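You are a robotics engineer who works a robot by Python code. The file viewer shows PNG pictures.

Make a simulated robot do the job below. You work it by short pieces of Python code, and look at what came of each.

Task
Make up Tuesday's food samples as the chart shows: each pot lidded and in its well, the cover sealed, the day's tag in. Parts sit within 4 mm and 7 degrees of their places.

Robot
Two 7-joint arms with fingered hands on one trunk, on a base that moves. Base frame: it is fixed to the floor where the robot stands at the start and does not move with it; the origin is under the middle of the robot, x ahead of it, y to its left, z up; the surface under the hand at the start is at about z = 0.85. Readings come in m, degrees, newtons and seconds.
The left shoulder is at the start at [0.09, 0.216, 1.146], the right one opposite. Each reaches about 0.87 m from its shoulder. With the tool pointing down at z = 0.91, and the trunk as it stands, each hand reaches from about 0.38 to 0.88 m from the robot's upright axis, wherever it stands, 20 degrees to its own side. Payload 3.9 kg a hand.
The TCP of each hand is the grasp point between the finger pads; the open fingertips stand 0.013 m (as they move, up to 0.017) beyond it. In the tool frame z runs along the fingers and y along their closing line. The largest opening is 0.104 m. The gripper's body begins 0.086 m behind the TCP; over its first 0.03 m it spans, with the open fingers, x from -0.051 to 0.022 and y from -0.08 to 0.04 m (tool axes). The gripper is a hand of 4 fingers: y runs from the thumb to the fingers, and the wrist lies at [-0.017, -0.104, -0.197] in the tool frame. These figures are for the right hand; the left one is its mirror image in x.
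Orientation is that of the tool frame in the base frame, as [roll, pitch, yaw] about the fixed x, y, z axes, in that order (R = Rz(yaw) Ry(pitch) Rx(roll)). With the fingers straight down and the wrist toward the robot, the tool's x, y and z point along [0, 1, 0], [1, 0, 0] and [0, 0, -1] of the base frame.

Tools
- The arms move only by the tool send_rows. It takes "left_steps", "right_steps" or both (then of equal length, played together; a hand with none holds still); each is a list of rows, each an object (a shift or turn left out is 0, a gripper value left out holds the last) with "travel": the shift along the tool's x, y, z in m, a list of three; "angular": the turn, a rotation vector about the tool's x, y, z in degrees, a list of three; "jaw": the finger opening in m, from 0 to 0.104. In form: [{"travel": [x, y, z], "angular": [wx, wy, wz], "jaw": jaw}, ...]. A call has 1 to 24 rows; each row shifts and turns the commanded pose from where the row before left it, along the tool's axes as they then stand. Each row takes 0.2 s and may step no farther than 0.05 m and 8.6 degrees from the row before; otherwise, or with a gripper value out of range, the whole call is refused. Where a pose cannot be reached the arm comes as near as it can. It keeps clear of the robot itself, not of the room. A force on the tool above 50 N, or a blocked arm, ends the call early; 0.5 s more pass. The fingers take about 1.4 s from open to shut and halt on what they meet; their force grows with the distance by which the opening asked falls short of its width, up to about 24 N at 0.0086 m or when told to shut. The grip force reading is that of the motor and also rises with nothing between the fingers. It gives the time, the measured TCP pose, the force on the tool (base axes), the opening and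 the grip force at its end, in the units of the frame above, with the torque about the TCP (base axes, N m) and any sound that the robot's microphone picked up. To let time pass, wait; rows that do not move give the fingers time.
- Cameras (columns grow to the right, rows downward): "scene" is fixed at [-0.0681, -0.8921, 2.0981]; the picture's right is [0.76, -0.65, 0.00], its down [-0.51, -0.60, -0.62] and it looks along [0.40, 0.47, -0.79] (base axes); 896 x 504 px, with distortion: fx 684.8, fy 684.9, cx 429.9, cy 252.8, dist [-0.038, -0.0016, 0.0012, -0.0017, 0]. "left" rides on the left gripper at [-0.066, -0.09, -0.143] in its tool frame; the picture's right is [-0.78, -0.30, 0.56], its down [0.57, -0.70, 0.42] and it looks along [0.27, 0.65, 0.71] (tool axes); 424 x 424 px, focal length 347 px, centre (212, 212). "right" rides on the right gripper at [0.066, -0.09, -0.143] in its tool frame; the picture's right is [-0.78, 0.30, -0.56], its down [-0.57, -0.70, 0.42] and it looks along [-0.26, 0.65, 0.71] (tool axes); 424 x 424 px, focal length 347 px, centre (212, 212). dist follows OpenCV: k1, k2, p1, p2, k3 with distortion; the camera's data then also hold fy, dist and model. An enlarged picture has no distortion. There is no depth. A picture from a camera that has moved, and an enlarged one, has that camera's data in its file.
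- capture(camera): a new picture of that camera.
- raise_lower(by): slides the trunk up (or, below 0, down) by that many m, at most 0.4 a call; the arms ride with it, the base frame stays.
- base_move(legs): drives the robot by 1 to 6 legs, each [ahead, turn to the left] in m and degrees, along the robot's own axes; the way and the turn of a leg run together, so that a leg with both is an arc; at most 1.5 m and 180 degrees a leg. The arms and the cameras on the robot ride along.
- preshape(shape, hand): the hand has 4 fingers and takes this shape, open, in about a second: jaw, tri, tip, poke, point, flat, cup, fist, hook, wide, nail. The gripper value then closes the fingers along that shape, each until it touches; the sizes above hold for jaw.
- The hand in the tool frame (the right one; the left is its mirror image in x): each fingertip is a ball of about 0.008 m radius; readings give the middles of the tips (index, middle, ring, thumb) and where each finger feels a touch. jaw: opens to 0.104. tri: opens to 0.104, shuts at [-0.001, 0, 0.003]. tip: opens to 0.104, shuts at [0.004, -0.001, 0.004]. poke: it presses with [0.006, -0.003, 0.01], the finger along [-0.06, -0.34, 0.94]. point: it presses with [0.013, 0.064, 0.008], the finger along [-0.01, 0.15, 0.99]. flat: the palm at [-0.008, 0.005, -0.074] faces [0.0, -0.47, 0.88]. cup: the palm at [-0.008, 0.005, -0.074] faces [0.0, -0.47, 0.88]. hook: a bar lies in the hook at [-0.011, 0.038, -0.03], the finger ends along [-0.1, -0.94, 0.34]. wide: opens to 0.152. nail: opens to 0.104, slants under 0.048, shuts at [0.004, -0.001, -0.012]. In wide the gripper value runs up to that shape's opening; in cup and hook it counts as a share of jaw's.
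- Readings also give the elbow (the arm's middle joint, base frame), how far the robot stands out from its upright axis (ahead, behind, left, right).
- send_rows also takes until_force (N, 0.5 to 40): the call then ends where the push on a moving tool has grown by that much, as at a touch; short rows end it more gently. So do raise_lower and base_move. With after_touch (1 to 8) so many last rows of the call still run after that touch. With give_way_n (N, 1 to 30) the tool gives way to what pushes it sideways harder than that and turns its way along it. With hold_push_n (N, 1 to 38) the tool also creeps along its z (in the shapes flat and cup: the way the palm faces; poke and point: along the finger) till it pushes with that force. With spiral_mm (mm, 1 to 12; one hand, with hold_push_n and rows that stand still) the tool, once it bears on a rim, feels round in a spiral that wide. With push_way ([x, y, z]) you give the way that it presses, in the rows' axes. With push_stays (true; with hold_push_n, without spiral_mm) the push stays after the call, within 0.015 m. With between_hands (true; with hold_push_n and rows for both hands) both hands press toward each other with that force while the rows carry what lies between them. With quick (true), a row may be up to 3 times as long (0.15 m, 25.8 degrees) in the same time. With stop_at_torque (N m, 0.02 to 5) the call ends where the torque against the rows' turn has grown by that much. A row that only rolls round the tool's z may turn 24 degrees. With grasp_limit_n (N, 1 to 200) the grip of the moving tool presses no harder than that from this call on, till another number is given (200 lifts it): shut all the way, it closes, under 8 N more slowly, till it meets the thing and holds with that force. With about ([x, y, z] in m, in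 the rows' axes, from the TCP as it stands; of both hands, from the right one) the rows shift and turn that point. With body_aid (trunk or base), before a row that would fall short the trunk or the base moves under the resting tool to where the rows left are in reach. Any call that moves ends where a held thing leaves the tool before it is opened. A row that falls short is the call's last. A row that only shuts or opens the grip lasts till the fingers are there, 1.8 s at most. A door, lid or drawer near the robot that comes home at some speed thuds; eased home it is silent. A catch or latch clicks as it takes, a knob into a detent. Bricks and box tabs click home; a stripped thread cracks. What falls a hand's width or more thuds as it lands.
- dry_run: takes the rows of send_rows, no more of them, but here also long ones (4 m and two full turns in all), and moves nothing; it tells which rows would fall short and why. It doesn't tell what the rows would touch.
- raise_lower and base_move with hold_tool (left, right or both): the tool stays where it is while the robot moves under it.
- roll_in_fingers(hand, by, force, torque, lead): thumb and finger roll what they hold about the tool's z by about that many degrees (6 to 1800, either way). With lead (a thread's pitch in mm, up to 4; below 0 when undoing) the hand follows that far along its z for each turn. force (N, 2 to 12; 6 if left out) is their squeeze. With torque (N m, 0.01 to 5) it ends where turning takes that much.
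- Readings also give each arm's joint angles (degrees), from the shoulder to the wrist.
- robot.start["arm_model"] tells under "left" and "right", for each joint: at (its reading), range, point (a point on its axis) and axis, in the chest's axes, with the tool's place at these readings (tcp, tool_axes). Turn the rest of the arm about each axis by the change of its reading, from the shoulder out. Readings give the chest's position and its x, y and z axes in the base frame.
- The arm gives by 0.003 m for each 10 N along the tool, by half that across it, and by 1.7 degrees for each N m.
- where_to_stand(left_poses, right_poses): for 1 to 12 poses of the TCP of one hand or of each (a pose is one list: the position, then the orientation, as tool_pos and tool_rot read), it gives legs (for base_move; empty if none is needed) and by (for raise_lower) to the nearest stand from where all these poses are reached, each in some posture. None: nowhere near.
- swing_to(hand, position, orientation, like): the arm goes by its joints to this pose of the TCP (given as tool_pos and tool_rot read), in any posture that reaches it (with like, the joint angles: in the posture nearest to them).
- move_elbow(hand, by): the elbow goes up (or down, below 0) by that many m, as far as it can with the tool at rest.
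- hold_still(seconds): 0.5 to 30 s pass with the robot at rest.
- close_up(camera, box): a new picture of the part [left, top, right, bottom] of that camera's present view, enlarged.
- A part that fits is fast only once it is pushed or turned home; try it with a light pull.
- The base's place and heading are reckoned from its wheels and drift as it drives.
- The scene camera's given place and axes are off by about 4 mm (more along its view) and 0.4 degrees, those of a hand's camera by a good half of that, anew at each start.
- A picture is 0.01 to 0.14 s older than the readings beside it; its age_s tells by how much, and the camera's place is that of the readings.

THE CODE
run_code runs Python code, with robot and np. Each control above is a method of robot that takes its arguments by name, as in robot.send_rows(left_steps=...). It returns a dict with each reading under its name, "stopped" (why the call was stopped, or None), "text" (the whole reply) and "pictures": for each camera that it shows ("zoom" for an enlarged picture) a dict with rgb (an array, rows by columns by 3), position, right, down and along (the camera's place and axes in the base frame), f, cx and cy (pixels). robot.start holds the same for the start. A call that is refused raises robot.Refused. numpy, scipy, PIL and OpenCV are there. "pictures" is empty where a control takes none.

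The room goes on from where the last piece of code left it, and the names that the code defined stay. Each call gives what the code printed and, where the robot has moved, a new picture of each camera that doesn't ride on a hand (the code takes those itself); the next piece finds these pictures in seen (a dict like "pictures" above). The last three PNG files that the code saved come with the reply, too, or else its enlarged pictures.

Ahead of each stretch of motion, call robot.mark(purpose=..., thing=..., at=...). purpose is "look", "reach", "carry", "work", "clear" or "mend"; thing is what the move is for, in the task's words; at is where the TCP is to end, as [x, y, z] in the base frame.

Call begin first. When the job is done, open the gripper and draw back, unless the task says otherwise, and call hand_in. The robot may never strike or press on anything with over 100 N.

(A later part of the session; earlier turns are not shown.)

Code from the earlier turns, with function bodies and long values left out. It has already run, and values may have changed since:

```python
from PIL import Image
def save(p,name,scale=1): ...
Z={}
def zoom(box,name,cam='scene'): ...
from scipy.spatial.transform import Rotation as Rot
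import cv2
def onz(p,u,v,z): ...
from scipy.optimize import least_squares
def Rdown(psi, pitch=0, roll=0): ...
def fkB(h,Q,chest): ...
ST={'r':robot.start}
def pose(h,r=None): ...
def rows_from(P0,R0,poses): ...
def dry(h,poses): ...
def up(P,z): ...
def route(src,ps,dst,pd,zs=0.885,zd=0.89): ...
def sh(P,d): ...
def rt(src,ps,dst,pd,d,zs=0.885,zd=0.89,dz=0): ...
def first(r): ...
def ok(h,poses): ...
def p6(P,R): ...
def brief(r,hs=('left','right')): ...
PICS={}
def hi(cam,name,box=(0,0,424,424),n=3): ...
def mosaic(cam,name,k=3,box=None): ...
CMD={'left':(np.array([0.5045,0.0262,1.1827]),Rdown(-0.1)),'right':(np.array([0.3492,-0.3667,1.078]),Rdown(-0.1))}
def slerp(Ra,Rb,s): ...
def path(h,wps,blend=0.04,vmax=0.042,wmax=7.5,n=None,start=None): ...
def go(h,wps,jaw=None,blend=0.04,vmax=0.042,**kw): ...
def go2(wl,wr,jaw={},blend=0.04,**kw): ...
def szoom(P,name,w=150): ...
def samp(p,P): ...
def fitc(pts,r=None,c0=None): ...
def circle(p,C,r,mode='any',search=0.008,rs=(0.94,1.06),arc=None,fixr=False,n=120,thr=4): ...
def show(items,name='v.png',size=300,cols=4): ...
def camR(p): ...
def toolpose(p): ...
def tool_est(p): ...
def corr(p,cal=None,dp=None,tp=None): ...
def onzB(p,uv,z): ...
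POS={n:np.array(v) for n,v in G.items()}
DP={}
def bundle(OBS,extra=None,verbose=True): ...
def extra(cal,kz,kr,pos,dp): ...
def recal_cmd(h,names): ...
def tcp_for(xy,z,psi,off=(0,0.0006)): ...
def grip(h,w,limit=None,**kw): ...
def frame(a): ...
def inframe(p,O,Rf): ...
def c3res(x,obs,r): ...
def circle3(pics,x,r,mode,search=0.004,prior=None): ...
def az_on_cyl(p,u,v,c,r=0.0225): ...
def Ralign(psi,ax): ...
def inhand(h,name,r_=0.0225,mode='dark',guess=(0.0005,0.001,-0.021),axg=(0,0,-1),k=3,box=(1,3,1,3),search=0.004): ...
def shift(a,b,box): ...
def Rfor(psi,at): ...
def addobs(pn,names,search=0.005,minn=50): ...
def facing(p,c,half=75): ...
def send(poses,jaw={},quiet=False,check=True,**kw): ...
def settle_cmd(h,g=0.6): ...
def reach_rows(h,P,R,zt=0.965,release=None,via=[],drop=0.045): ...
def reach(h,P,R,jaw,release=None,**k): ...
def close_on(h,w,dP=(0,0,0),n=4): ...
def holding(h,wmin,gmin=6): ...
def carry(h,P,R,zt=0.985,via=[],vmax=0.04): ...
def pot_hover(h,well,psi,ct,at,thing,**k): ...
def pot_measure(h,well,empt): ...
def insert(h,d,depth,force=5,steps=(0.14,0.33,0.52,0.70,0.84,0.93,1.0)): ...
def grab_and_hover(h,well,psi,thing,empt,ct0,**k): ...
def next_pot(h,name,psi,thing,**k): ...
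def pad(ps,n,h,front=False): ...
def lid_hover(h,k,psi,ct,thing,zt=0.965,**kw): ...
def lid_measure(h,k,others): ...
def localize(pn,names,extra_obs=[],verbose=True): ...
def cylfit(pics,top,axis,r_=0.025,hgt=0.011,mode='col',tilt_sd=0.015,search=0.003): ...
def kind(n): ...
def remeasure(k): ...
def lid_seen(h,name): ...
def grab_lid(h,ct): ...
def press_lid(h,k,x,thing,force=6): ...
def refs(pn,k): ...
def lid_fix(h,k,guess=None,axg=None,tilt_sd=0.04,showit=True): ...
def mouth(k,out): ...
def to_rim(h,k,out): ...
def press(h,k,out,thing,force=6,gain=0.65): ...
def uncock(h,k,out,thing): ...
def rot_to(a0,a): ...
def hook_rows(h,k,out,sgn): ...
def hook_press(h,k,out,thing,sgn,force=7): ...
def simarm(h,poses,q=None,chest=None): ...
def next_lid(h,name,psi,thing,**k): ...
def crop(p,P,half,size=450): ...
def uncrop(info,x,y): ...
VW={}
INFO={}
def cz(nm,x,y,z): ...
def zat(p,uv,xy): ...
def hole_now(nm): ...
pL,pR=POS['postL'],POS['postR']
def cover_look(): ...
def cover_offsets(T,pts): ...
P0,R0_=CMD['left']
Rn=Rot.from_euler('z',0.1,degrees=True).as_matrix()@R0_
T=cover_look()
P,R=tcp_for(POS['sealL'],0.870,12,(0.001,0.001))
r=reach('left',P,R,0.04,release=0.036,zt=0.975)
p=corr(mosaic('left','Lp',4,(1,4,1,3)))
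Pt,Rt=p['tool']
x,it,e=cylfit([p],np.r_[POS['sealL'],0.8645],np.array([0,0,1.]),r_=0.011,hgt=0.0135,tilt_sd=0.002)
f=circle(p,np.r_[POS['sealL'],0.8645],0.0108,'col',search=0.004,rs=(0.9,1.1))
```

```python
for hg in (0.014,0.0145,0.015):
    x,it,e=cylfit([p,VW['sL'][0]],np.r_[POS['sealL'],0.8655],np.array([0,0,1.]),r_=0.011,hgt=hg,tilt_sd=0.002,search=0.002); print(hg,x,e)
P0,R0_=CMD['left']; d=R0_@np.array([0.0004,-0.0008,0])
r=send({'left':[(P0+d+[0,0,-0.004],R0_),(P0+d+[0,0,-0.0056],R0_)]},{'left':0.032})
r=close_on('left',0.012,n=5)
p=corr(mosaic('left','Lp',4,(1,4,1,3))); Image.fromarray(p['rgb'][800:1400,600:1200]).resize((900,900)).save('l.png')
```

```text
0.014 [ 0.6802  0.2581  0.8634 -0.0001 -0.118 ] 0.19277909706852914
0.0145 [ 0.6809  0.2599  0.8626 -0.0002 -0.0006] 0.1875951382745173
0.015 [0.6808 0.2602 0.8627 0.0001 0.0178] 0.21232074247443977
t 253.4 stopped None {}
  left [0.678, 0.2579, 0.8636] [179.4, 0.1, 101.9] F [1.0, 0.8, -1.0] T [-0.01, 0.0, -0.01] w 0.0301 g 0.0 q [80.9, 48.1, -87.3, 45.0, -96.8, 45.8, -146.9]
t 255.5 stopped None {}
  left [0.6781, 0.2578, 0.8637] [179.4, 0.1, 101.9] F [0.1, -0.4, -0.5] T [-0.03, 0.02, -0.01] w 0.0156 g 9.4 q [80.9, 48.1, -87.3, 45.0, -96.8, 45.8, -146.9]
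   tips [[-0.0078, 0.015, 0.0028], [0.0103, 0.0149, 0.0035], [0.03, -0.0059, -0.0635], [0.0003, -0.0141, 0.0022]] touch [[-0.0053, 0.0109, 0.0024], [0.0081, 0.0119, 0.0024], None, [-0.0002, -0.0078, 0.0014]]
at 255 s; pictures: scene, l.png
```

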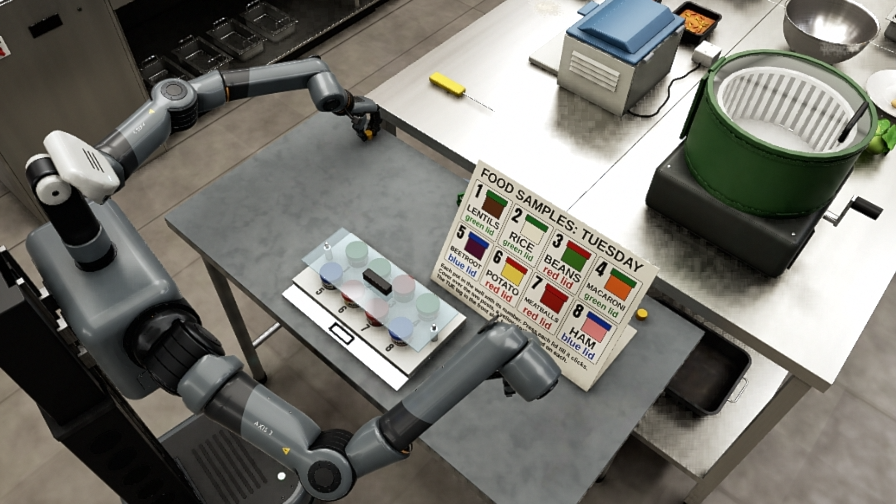

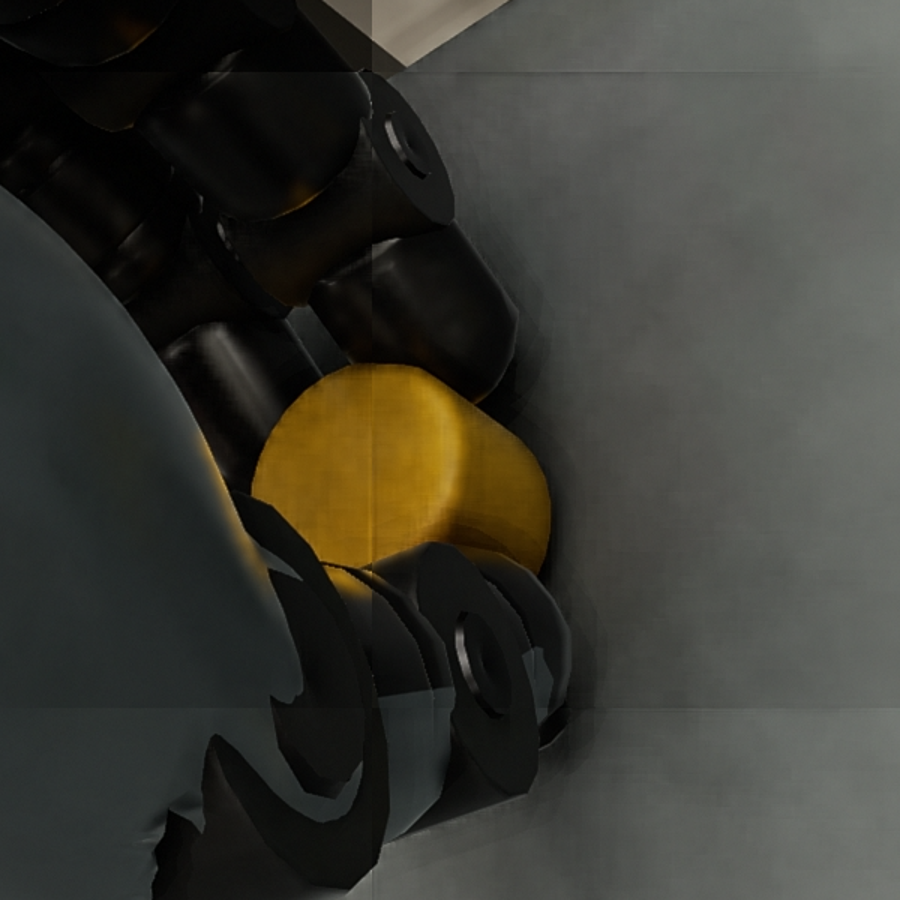

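```python
Pt,Rt=p['tool']; f=circle(p,Pt+Rt@[0.001,0.002,0]+[0,0,0.8645-Pt[2]],0.011,'col',search=0.002,fixr=True); SEAL=Rt.T@(f['c']-Pt); print('seal top in tool',SEAL*1e3,f['n'],'bottom z',Pt[2]-0.85); PICS['seal0']=p
R=Rdown(-20); P=np.r_[pL,0.9353+0.0145]-R@SEAL
robot.mark(purpose='carry',thing='yellow seal to the left post',at=[float(P[0]),float(P[1]),0.933])
r=carry('left',P,R,zt=0.975); print(r['left_fingertips'],r.get('left_touch'))
def seal_look(h,post):
    T={'s':corr(szoom((*post,0.935),'tmp',110)),'h':corr(mosaic(h,'tmpL',6,(3,6,2,5) if h=='left' else (3,6,1,4)))}; tiles=[]
    for nm,half in (('s',90),('h',330)):
        t,INFO['q'+nm]=crop(T[nm],np.r_[post,0.934],half,700); tiles.append(t)
    Image.fromarray(np.hstack(tiles)).save('v.png'); return T
T=seal_look('left',pL)
```

```text
seal top in tool [2.7661 4.0029 0.1075] 58 bottom z 0.014593056167448437
t 259.3 stopped None {}
  left [0.3535, -0.0273, 0.947] [179.9, 0.1, 69.7] F [0.4, -0.4, -0.1] T [0.01, 0.01, -0.03] w 0.0153 g 8.9 q [101.5, 56.2, -86.4, 118.7, -110.1, 62.8, -107.2]
   measured-cmd mm [-1.8331 -0.4151 -2.9075]
[[-0.008, 0.0143, 0.0039], [0.0103, 0.0149, 0.0035], [0.0304, -0.0034, -0.0651], [0.0003, -0.0141, 0.0022]] [[-0.005, 0.0114, 0.0025], [0.0085, 0.0106, 0.0023], None, [-0.0004, -0.0075, 0.0009]]
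at 259 s; pictures: scene, v.png
```

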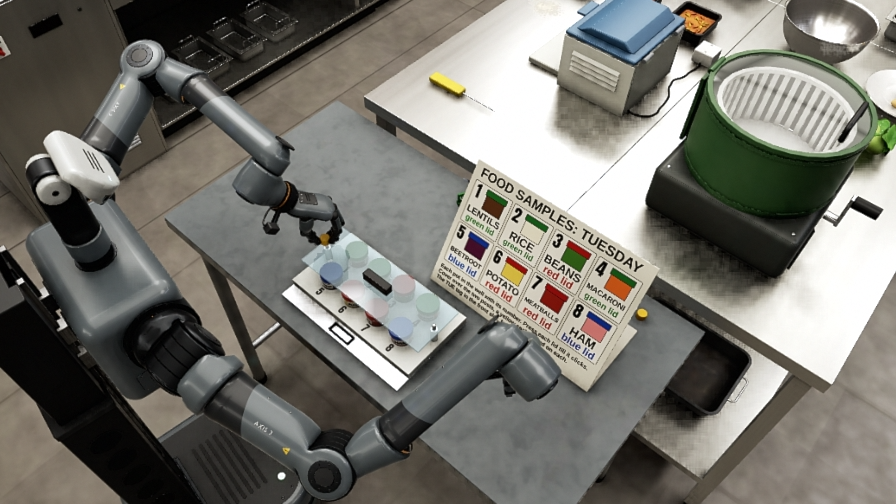

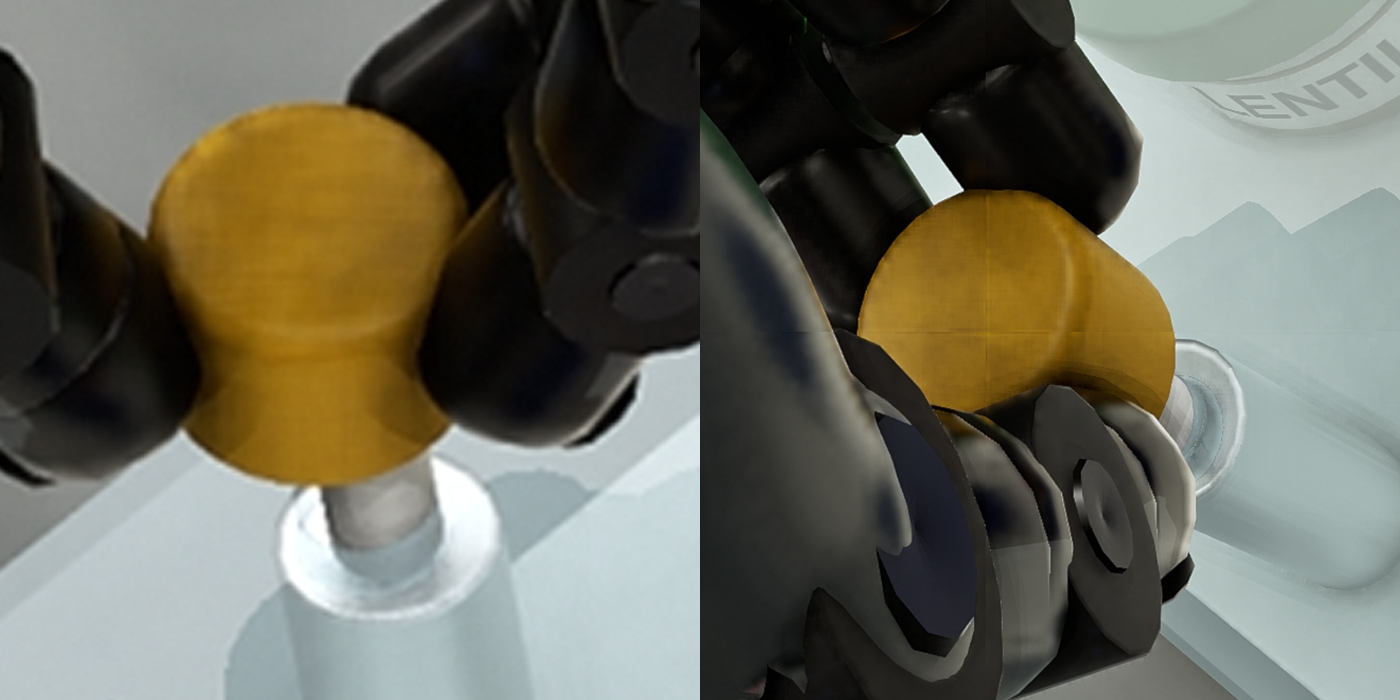

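```python
def seal_fit(h,T,post,guess,hg=0.0142):
    ph=T['h']; ps=T['s']; Pt,Rt=ph['tool']; it0=[]; res=[]
    for q in (ph,ps):
        f=circle(q,(*post,0.9135),0.008,'dark',search=0.002,fixr=True,arc=facing(q,post,100),n=80,thr=2); print('   shoulder',q['cam'],(f['c'][:2]-post)*1e3,f['n'],round(f['rms'],2)); it0.append((q,f,'shoulder'))
        q2=dict(q); q2['position']=q['position']-np.r_[f['c'][:2]-post,0]*(f['n']>=25); res.append(q2)
    top=Pt+Rt@np.array(guess); a=Rt@np.array([0,0,-1.])
    x,it,e=cylfit(res,top,a,r_=0.011,hgt=hg,tilt_sd=0.05,search=0.003)
    ax_=frame([x[3],x[4],1])[:,2]; M=x[:3]-0.015*ax_
    print('   seal top-post mm',(x[:2]-post)*1e3,'z %.4f'%x[2],'tilt',x[3:],'mouth',(M[:2]-post)*1e3,'med %.2f'%e,'in tool',Rt.T@(x[:3]-Pt)*1e3)
    show(it0+it,'w.png',cols=6,size=230); return x
for hg in (0.0135,0.0145,0.0155): x=seal_fit('left',T,pL,(0.0012,0.002,-0.001),hg)
```

```text
shoulder left [-0.896   0.9378] 50 0.12
   shoulder scene [0.4709 0.1069] 53 0.14
   seal top-post mm [-3.0919 -2.2062] z 0.9504 tilt [-0.0242 -0.1057] mouth [-2.7306 -0.6306] med 0.17 in tool [-0.0053  3.0435 -2.5353]
   shoulder left [-0.896   0.9378] 50 0.12
   shoulder scene [0.4709 0.1069] 53 0.14
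   seal top-post mm [-3.1532 -2.4293] z 0.9505 tilt [-0.0369 -0.1455] mouth [-2.6066 -0.2703] med 0.10 in tool [-0.236   3.0634 -2.6549]
   shoulder left [-0.896   0.9378] 50 0.12
   shoulder scene [0.4709 0.1069] 53 0.14
   seal top-post mm [-3.283  -2.7743] z 0.9503 tilt [-0.0705 -0.2385] mouth [-2.2566  0.6967] med 0.08 in tool [-0.6043  3.0609 -2.4736]
at 259 s; pictures: w.png
```

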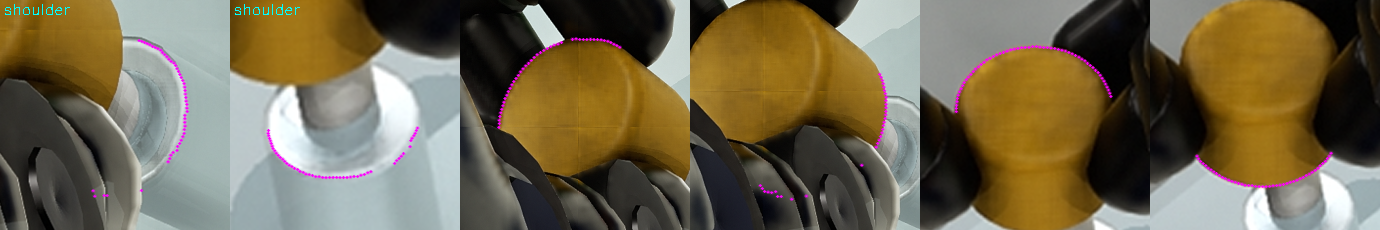

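```python
A=cv2.resize(PICS['seal0']['rgb'],None,fx=1.5,fy=1.5,interpolation=cv2.INTER_CUBIC); B=T['h']['rgb']
def ymask(im): im=im.astype(int); return ((im[...,0]-im[...,2])>45).astype(np.uint8)
cs,_=cv2.findContours(ymask(A),cv2.RETR_EXTERNAL,cv2.CHAIN_APPROX_NONE); c=max(cs,key=len)
Bv=B.copy(); cv2.drawContours(Bv,[c],-1,(255,0,255),1)
Image.fromarray(Bv[1450:1950,1080:1580]).resize((1000,1000),Image.LANCZOS).save('v.png')
def silpts(p,top,a,hg=0.0142,r_=0.011,search=0.003):
    Rf=frame(a); q=inframe(p,top,Rf); az=facing(q,(0,0),0)[0]; out=[]
    for w,(zz,arc) in enumerate(((0,(az+100,az+260)),(-hg,(az-78,az+78)))):
        try:
            f=circle(q,(0,0,zz),r_,'col',search=search,arc=arc,n=60,fixr=True,thr=2.5)
            if f['n']>=12: out.append((p,f['uv'],w))
        except Exception: pass
    return out
def silres(obs,B,a,R,H,rt,rb):
    """B: bottom centre; distance of each edge ray from the rounded edges"""
    Rf=frame(a); out=[]; th=np.linspace(0,2*np.pi,720)
    for p,uv,w in obs:
        q=inframe(p,B,Rf); rho=(rt,rb)[w]; z=(H-rt,rb)[w]
        C=np.stack([(R-rho)*np.cos(th),(R-rho)*np.sin(th),0*th+z],-1)-q['position']
        d=q['along']+((uv[:,0]-q['cx'])/q['f'])[:,None]*q['right']+((uv[:,1]-q['cy'])/q['f'])[:,None]*q['down']; d/=np.linalg.norm(d,axis=1,keepdims=True)
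        dist=np.linalg.norm(np.cross(C[None],d[:,None]),axis=-1).min(1); ins=np.linalg.norm(onzB(q,uv,z)[:,:2],axis=1)<R-rho
        out.append((np.where(ins,-dist,dist)-rho)*1e3)
    return np.concatenate(out)
up_=np.array([0,0,1.])
oL=silpts(VW['sL'][0],np.r_[POS['sealL'],0.8645],up_); oR=silpts(VW['sR'][0],np.r_[POS['sealR'],0.8645],up_)
q0=PICS['seal0']; o0=silpts(q0,q0['tool'][0]+q0['tool'][1]@SEAL,up_)
def fres(x): return np.concatenate([silres(o,np.r_[x[2*i:2*i+2],0.85],up_,x[6],x[7],x[8],x[8]) for i,o in enumerate((oL,oR,o0))]+[[(x[8]-0.0015)/0.001*0.3]])
s=least_squares(fres,np.r_[POS['sealL'],POS['sealR'],POS['sealL']+[0.001,0.002],0.011,0.016,0.0015],x_scale=1e-3,loss='cauchy',f_scale=0.2,diff_step=None); print(s.x,np.median(np.abs(s.fun)))
SR,SH,SRHO=s.x[6:]; POS['sealR']=s.x[2:4]; print('bottom in tool at grip',q0['tool'][1].T@(np.r_[s.x[4:6],0.85]-q0['tool'][0])*1e3)
```

```text
[ 0.6791  0.2569  0.79   -0.5741  0.6807  0.2602  0.0109  0.0168  0.0016] 0.04289733208857589
bottom in tool at grip [ 2.4783  2.8815 14.6146]
at 259 s; pictures: v.png
```

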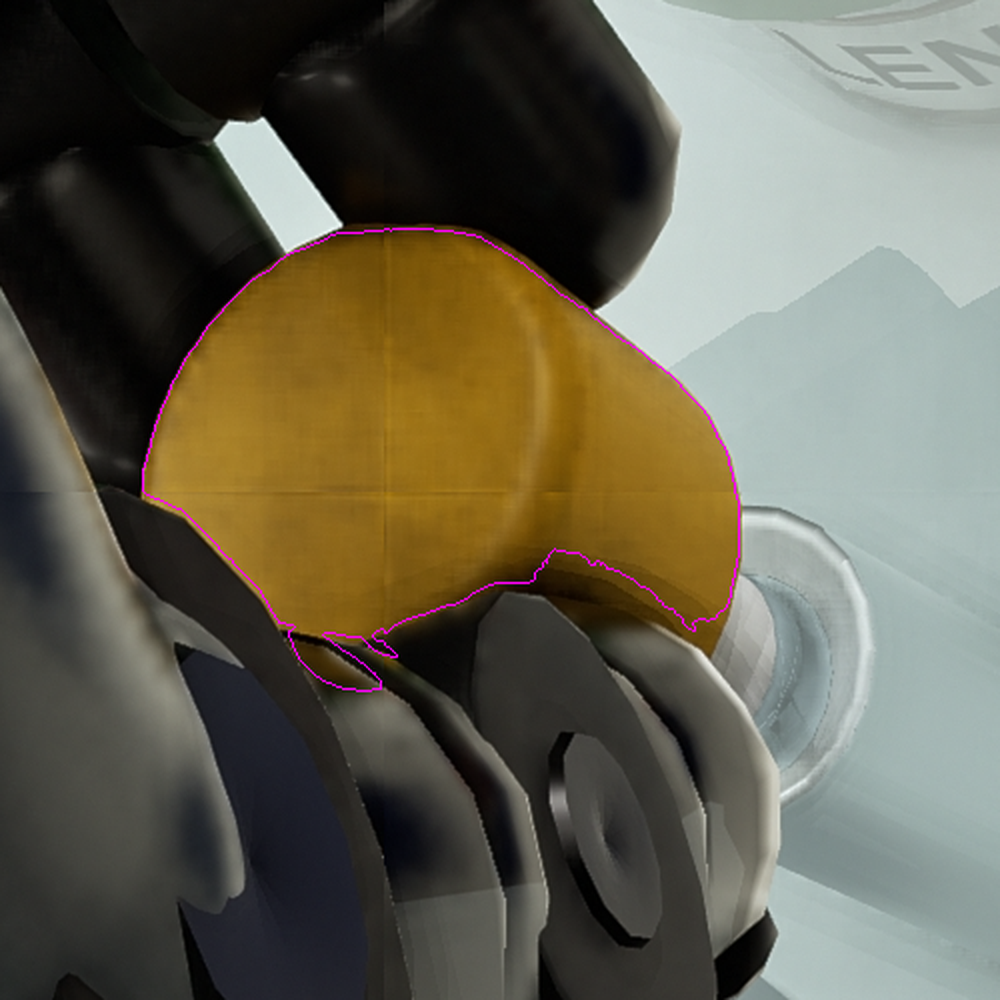

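```python
def fres(x): return np.concatenate([silres(o,np.r_[x[2*i:2*i+2],0.85],up_,x[4],x[5],x[6],x[6]) for i,o in enumerate((oL,oR))]+[[(x[6]-0.0015)/0.001*0.3]])
s=least_squares(fres,np.r_[POS['sealL'],POS['sealR'],0.011,0.016,0.0015],x_scale=1e-3,loss='cauchy',f_scale=0.2); print(s.x,np.median(np.abs(s.fun)))
SR,SH,SRHO=s.x[4:]; POS['sealR']=s.x[2:4]
def seal_fit(h,T,post,guessB,axg=(0,0,-1.),use=('h','s'),tilt_sd=0.08):
    ph=T['h']; Pt,Rt=ph['tool']; cams=[]; it0=[]
    for nm in use:
        q=T[nm]; q2=dict(q)
        try:
            f=circle(q,(*post,0.9135),0.008,'dark',search=0.003,fixr=True,arc=facing(q,post,80),n=80,thr=2); print('   shoulder',q['cam'],(f['c'][:2]-post)*1e3,f['n'],round(f['rms'],2)); it0.append((q,f,'shoulder'))
            if f['n']>=25 and nm=='h': q2['position']=q['position']-np.r_[f['c'][:2]-post,0]
        except Exception: pass
        cams.append(q2)
    B=Pt+Rt@np.array(guessB); a=Rt@np.array(axg); x=np.r_[B,a[:2]/a[2]]; x0=x.copy()
    for itn in range(2):
        a=frame([x[3],x[4],1])[:,2]; obs=sum([silpts(q,x[:3]+(SH-0.0008)*a,a,hg=SH-0.0018,search=0.003 if itn==0 else 0.001) for q in cams],[])
        s=least_squares(lambda x:np.r_[silres(obs,x[:3],[x[3],x[4],1],SR,SH,SRHO,SRHO),(x[3:]-x0[3:])/tilt_sd*0.4,(x[:3]-x0[:3])/0.002*0.4],x,x_scale=[1e-3]*3+[0.02]*2,loss='cauchy',f_scale=0.2); x=s.x
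    a=frame([x[3],x[4],1])[:,2]
    print('   mouth-post mm',(x[:2]-post)*1e3,'z %.4f'%x[2],'tilt',x[3:],'med %.2f'%np.median(np.abs(s.fun)),'in tool',Rt.T@(x[:3]-Pt)*1e3,Rt.T@a,[len(o[1]) for o in obs]); return x
for use in (('h','s'),('h',),('s',)): x_=seal_fit('left',T,pL,(0.0015,0.002,0.0146),use=use)
x=seal_fit('left',T,pL,(0.0015,0.002,0.0146))
```

```text
[ 0.6793  0.2572  0.7903 -0.574   0.0109  0.0162  0.0011] 0.03278263015609427
   shoulder left [-0.7862  0.8367] 59 0.17
   shoulder scene [0.4439 0.1347] 62 0.13
   mouth-post mm [-2.5219 -0.4853] z 0.9347 tilt [ 0.0279 -0.0448] med 0.05 in tool [ 1.8313  2.9603 13.1961] [-0.0339  0.0431 -0.9985] [43, 31, 57, 45]
   shoulder left [-0.7862  0.8367] 59 0.17
   mouth-post mm [-3.2482 -0.7122] z 0.9357 tilt [ 0.0043 -0.0353] med 0.04 in tool [ 1.3654  2.359  12.1339] [-0.0331  0.0177 -0.9993] [45, 35]
   shoulder scene [0.4439 0.1347] 62 0.13
   mouth-post mm [-2.6617 -0.4582] z 0.9353 tilt [ 0.0189 -0.1018] med 0.03 in tool [ 1.8073  2.8207 12.5625] [-0.09    0.0541 -0.9945] [60, 45]
   shoulder left [-0.7862  0.8367] 59 0.17
   shoulder scene [0.4439 0.1347] 62 0.13
   mouth-post mm [-2.5219 -0.4853] z 0.9347 tilt [ 0.0279 -0.0448] med 0.05 in tool [ 1.8313  2.9603 13.1961] [-0.0339  0.0431 -0.9985] [43, 31, 57, 45]
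at 259 s; pictures: none, as the robot has not moved
```

```python
def seal_to(h,x,post,zs,level=0.85,gain=1.0):
    P0,R0=CMD[h]; a0=frame([x[3]*level,x[4]*level,1])[:,2]; Q=rot_to(a0,up_); tgt=x[:2]+gain*(post-x[:2])
    return [(np.r_[tgt,z]+Q@(P0-x[:3]),Q@R0) for z in zs]
x[3:]=[0.02,-0.05]
r=send({'left':seal_to('left',x,pL,(0.9325,0.9305,0.930))})
T=seal_look('left',pL); x=seal_fit('left',T,pL,(0.0018,0.0029,0.013),(-0.035,0.04,-1))
```

```text
t 260.4 stopped None {}
  left [0.3576, -0.0252, 0.9432] [178.0, 1.9, 69.8] F [-0.1, 0.9, 0.0] T [0.0, -0.02, 0.0] w 0.0153 g 9.5 q [100.2, 57.7, -86.6, 120.3, -113.3, 60.5, -105.0]
   shoulder left [0.1169 0.2236] 49 0.08
   shoulder scene [0.4752 0.1236] 51 0.1
   mouth-post mm [0.2493 0.7643] z 0.9301 tilt [-0.0177 -0.0478] med 0.05 in tool [ 2.2662  1.6671 13.0476] [-0.0833  0.0342 -0.9959] [43, 33, 60, 45]
at 260 s; pictures: scene, v.png
```

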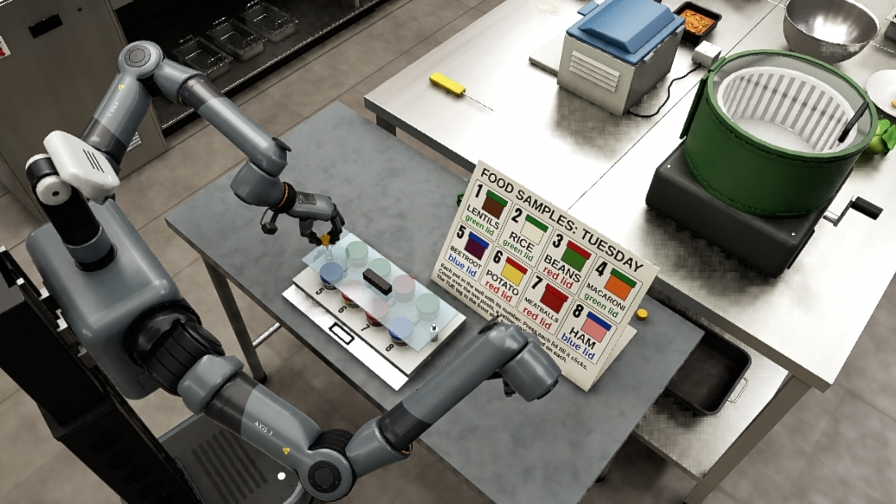

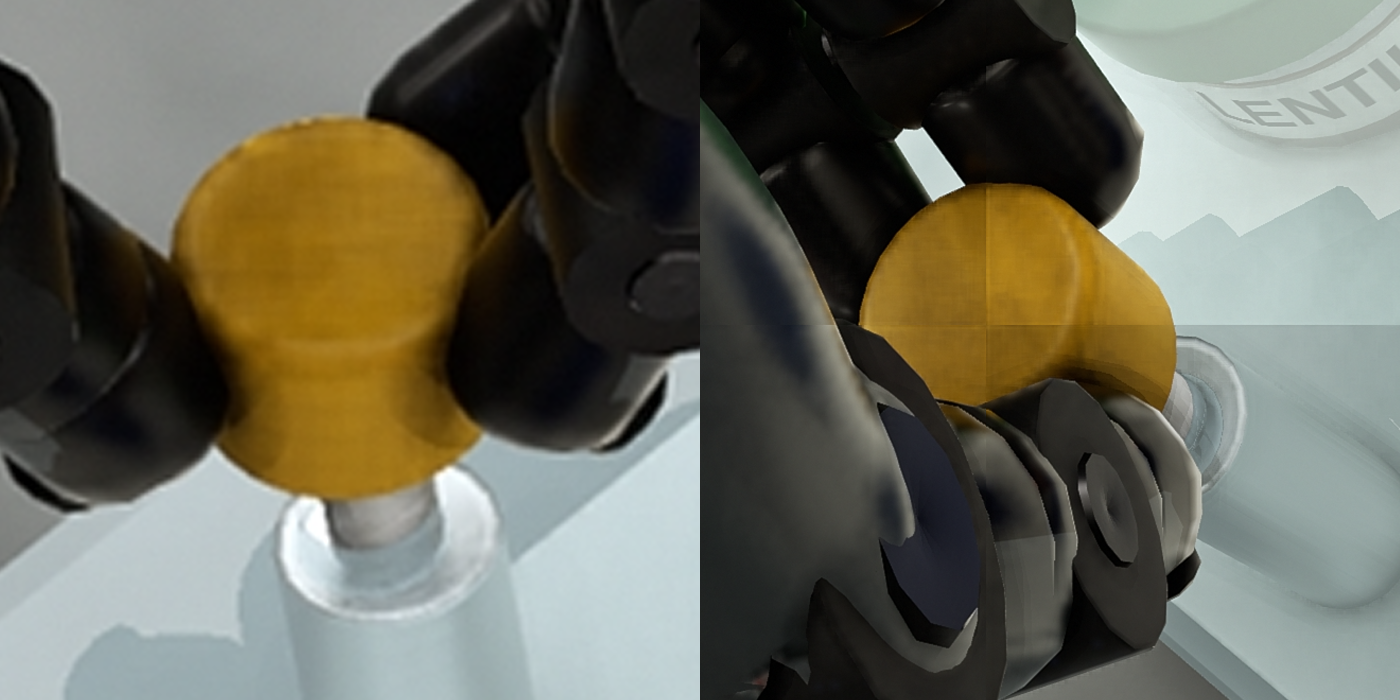

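```python
ps_=seal_to('left',x,pL+[0.0003,0],(0.9285,0.926,0.9235,0.921,0.919,0.9172,0.9155,0.914),level=0.4,gain=0.6)
robot.mark(purpose='work',thing='press the yellow seal onto the left post',at=[float(v) for v in ps_[4][0]])
r=send({'left':ps_},until_force=9); print(r['left_fingertips'],r.get('left_touch'))
T=seal_look('left',pL); x=seal_fit('left',T,pL,(0.002,0.002,0.0125),(-0.06,0.035,-1))
```

```text
t 262.2 stopped None {}
  left [0.3554, -0.0263, 0.9307] [177.6, 3.0, 69.8] F [-0.7, 0.4, 7.4] T [0.0, 0.0, 0.01] w 0.0152 g 9.2 q [98.6, 57.6, -87.1, 120.7, -115.5, 59.0, -103.6]
[[-0.008, 0.0143, 0.0039], [0.0115, 0.0154, 0.0032], [0.0304, -0.0034, -0.0651], [0.0003, -0.0141, 0.0022]] [[-0.005, 0.011, 0.0029], [0.0082, 0.0101, 0.0026], None, [-0.001, -0.0107, 0.0049]]
   shoulder left [-0.2402  3.5868] 14 0.17
   shoulder scene [-0.5466 -0.4553] 58 0.09
   mouth-post mm [-1.2876 -0.0829] z 0.9193 tilt [0.1019 0.0255] med 0.09 in tool [ 2.3581  1.7593 12.3274] [ 0.0078  0.1269 -0.9919] [45, 31, 47, 37]
at 262 s; pictures: scene, v.png
```

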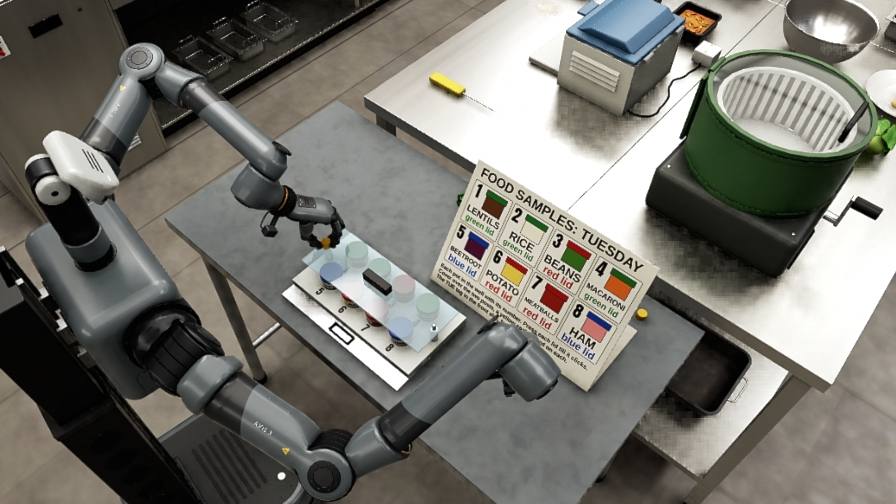

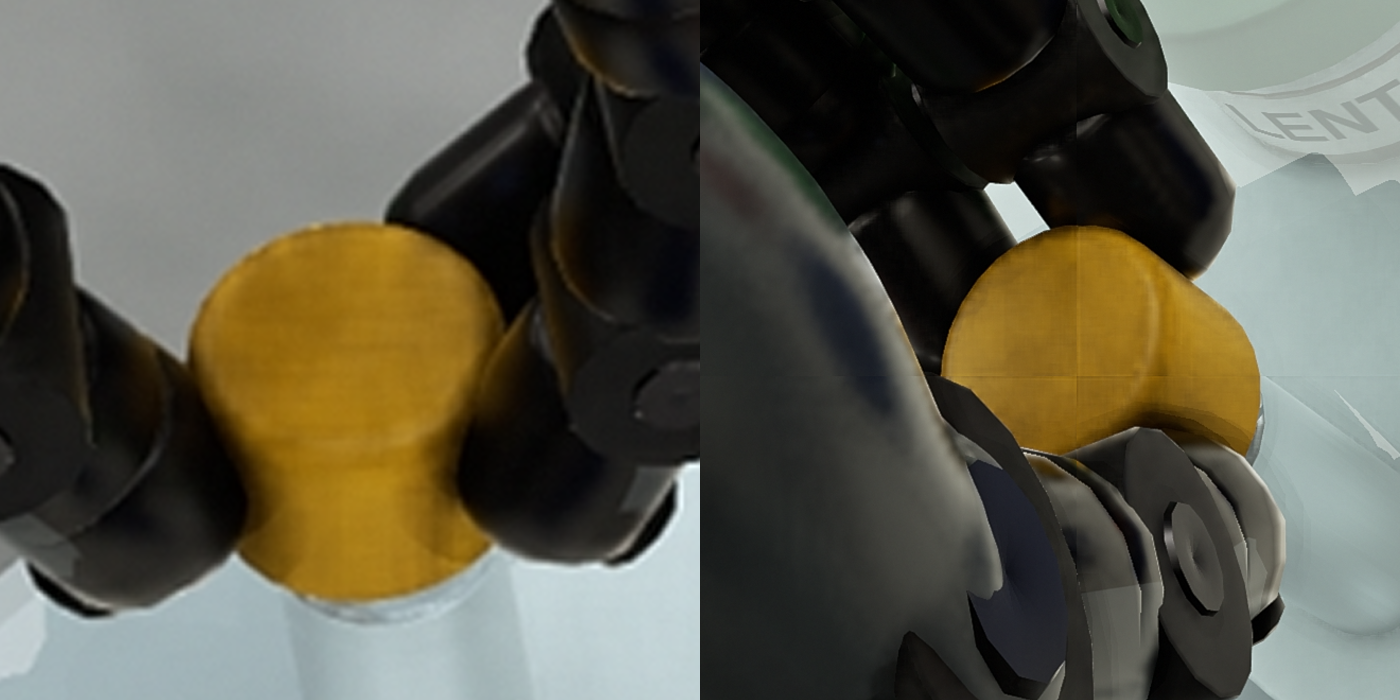

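```python
P0,R0_=CMD['left']; Pm,_=pose('left'); CMD['left']=(P0,R0_); print(P0,Pm)
Rv=Rdown(-20); Ptop=np.r_[pL,0.953]-Rv@np.array([0.0012,0,0])
robot.mark(purpose='work',thing='press the yellow seal home on the left post',at=[float(Ptop[0]),float(Ptop[1]),0.946])
ps_=[(P0+[0,0,0.003],R0_),(P0+[0,0,0.005],R0_),(P0+[0.001,0,0.016],slerp(R0_,Rv,0.6)),(Ptop+[0,0,0.001],Rv),(Ptop,Rv),(Ptop,Rv)]
r=send({'left':ps_},{'left':{0:0.026,4:0.002}}); settle_cmd('left'); print(r['left_fingertips'])
T=seal_look('left',pL)
```

```text
[ 0.3567 -0.0263  0.9274] [ 0.3554 -0.0263  0.9307]
t 263.9 stopped None {}
  left [0.3591, -0.0268, 0.9508] [179.8, 0.1, 69.8] F [-0.3, -0.8, 0.0] T [-0.01, 0.0, -0.01] w 0.0061 g 0.1 q [101.4, 56.3, -85.9, 117.9, -109.7, 62.8, -108.2]
   measured-cmd mm [-0.5302 -0.0177 -2.2   ]
[[-0.0071, 0.0086, 0.0041], [0.011, 0.0099, 0.0037], [0.0297, -0.0067, -0.0539], [0.0003, -0.0116, 0.0026]]
at 264 s; pictures: scene, v.png
```

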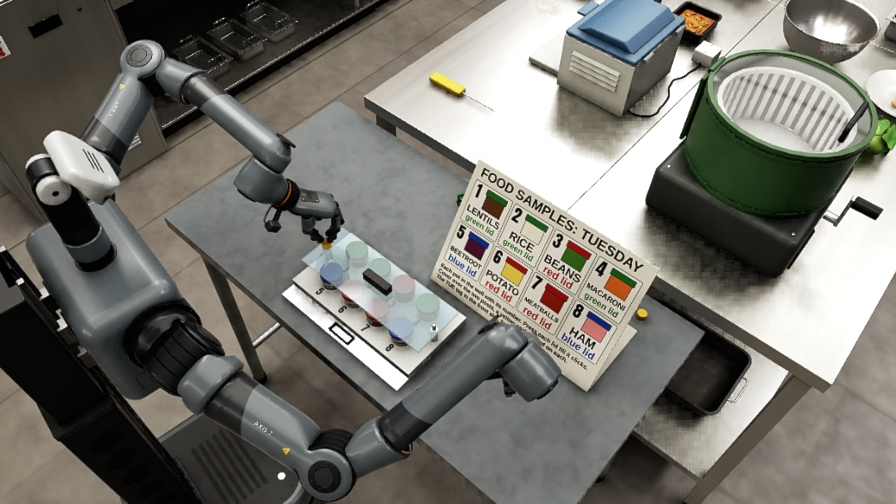

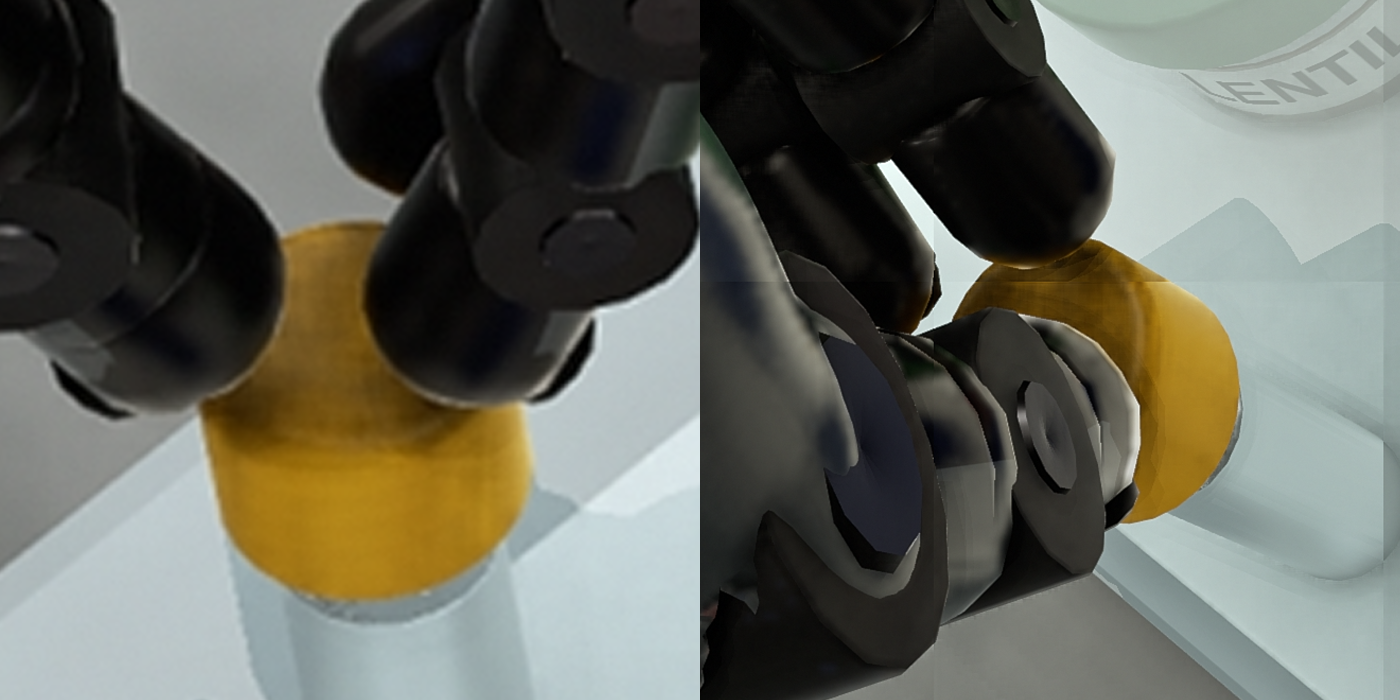

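```python
P0,R0_=CMD['left']; d=np.array([0.0005,0,0])
ps_=[(P0+d+[0,0,-z],R0_) for z in (0,0,0.0015,0.004,0.006,0.008,0.010,0.012)]
r=send({'left':ps_},{'left':0.0},until_force=16); print(r['left_fingertips'],r.get('left_touch'))
T=seal_look('left',pL)
```

```text
t 266.0 stopped None {'heard': 'snap'}
  left [0.3602, -0.0274, 0.9474] [179.3, 0.3, 69.8] F [1.2, -0.4, 12.2] T [-0.03, -0.05, 0.01] w 0.0001 g 23.8 q [100.8, 56.1, -86.2, 118.0, -111.0, 62.4, -107.4]
   SOUND heard snap
[[-0.0078, 0.0034, 0.0038], [0.011, -0.0005, 0.0016], [0.0302, -0.0049, -0.064], [0.0007, -0.0033, 0.0016]] None
at 266 s; pictures: scene, v.png
```

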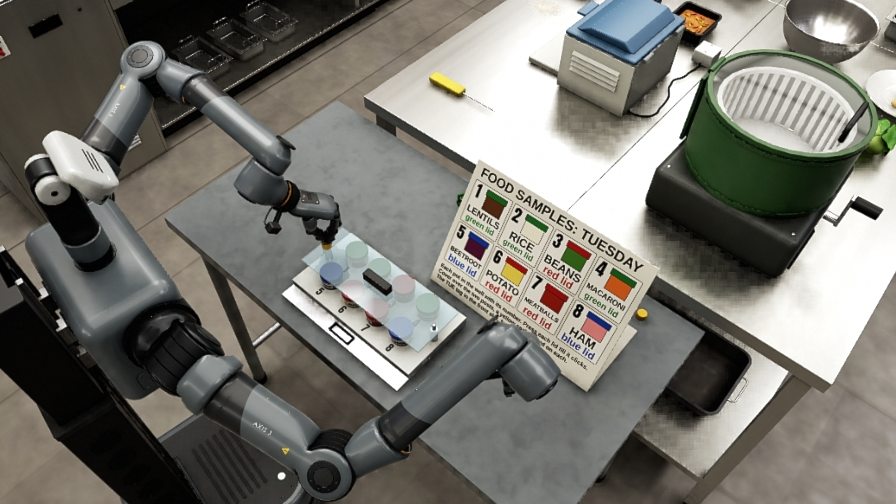

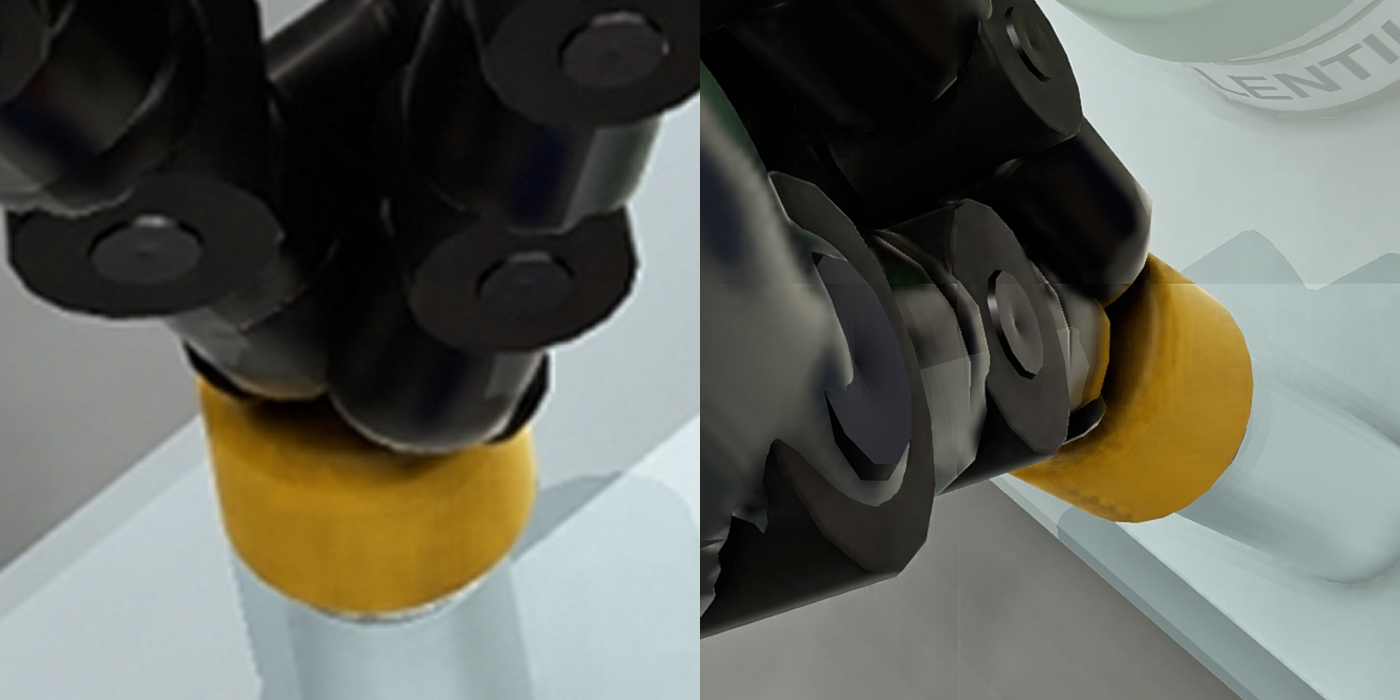

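```python
a=zoom([0,150,400,504],'zz1'); b=zoom([300,330,700,504],'zz2')
save(a,'a.png',1.4); save(b,'b.png',1.4)
S1=dict(seen['scene']); S1['cam']='scene'
z1c=corr(Z['z1']|{'cam':'scene'})
print('chart',onz(z1c,523,487,0.85),onz(z1c,206,256,0.85),onz(z1c,622,366,0.853))
q=corr(PICS['L2'],dp=DP['L2']); print('foot back-left',onz(q,931,544,0.853))
for z in (1.09,1.1,1.11): print(z,onz(z1c,669,240,z),onz(z1c,304,20,z))
print(ST['r']['stands out'],ST['r']['robot x, y, heading'],ST['r']['chest position'])
```

```text
chart [ 0.5708 -0.6188  0.85  ] [ 0.5126 -0.1989  0.85  ] [ 0.7539 -0.5926  0.853 ]
foot back-left [ 0.6971 -0.1783  0.853 ]
1.09 [ 0.7352 -0.5911  1.09  ] [ 0.6741 -0.1662  1.09  ]
1.1 [ 0.7273 -0.5941  1.1   ] [ 0.6667 -0.1734  1.1   ]
1.11 [ 0.7193 -0.5971  1.11  ] [ 0.6594 -0.1806  1.11  ]
[0.585, 0.235, 0.422, 0.662] [-0.0988, 0.0012, -0.1] [-0.1013, -0.0009, 1.1231]
at 266 s; pictures: zz2.png, a.png, b.png
```

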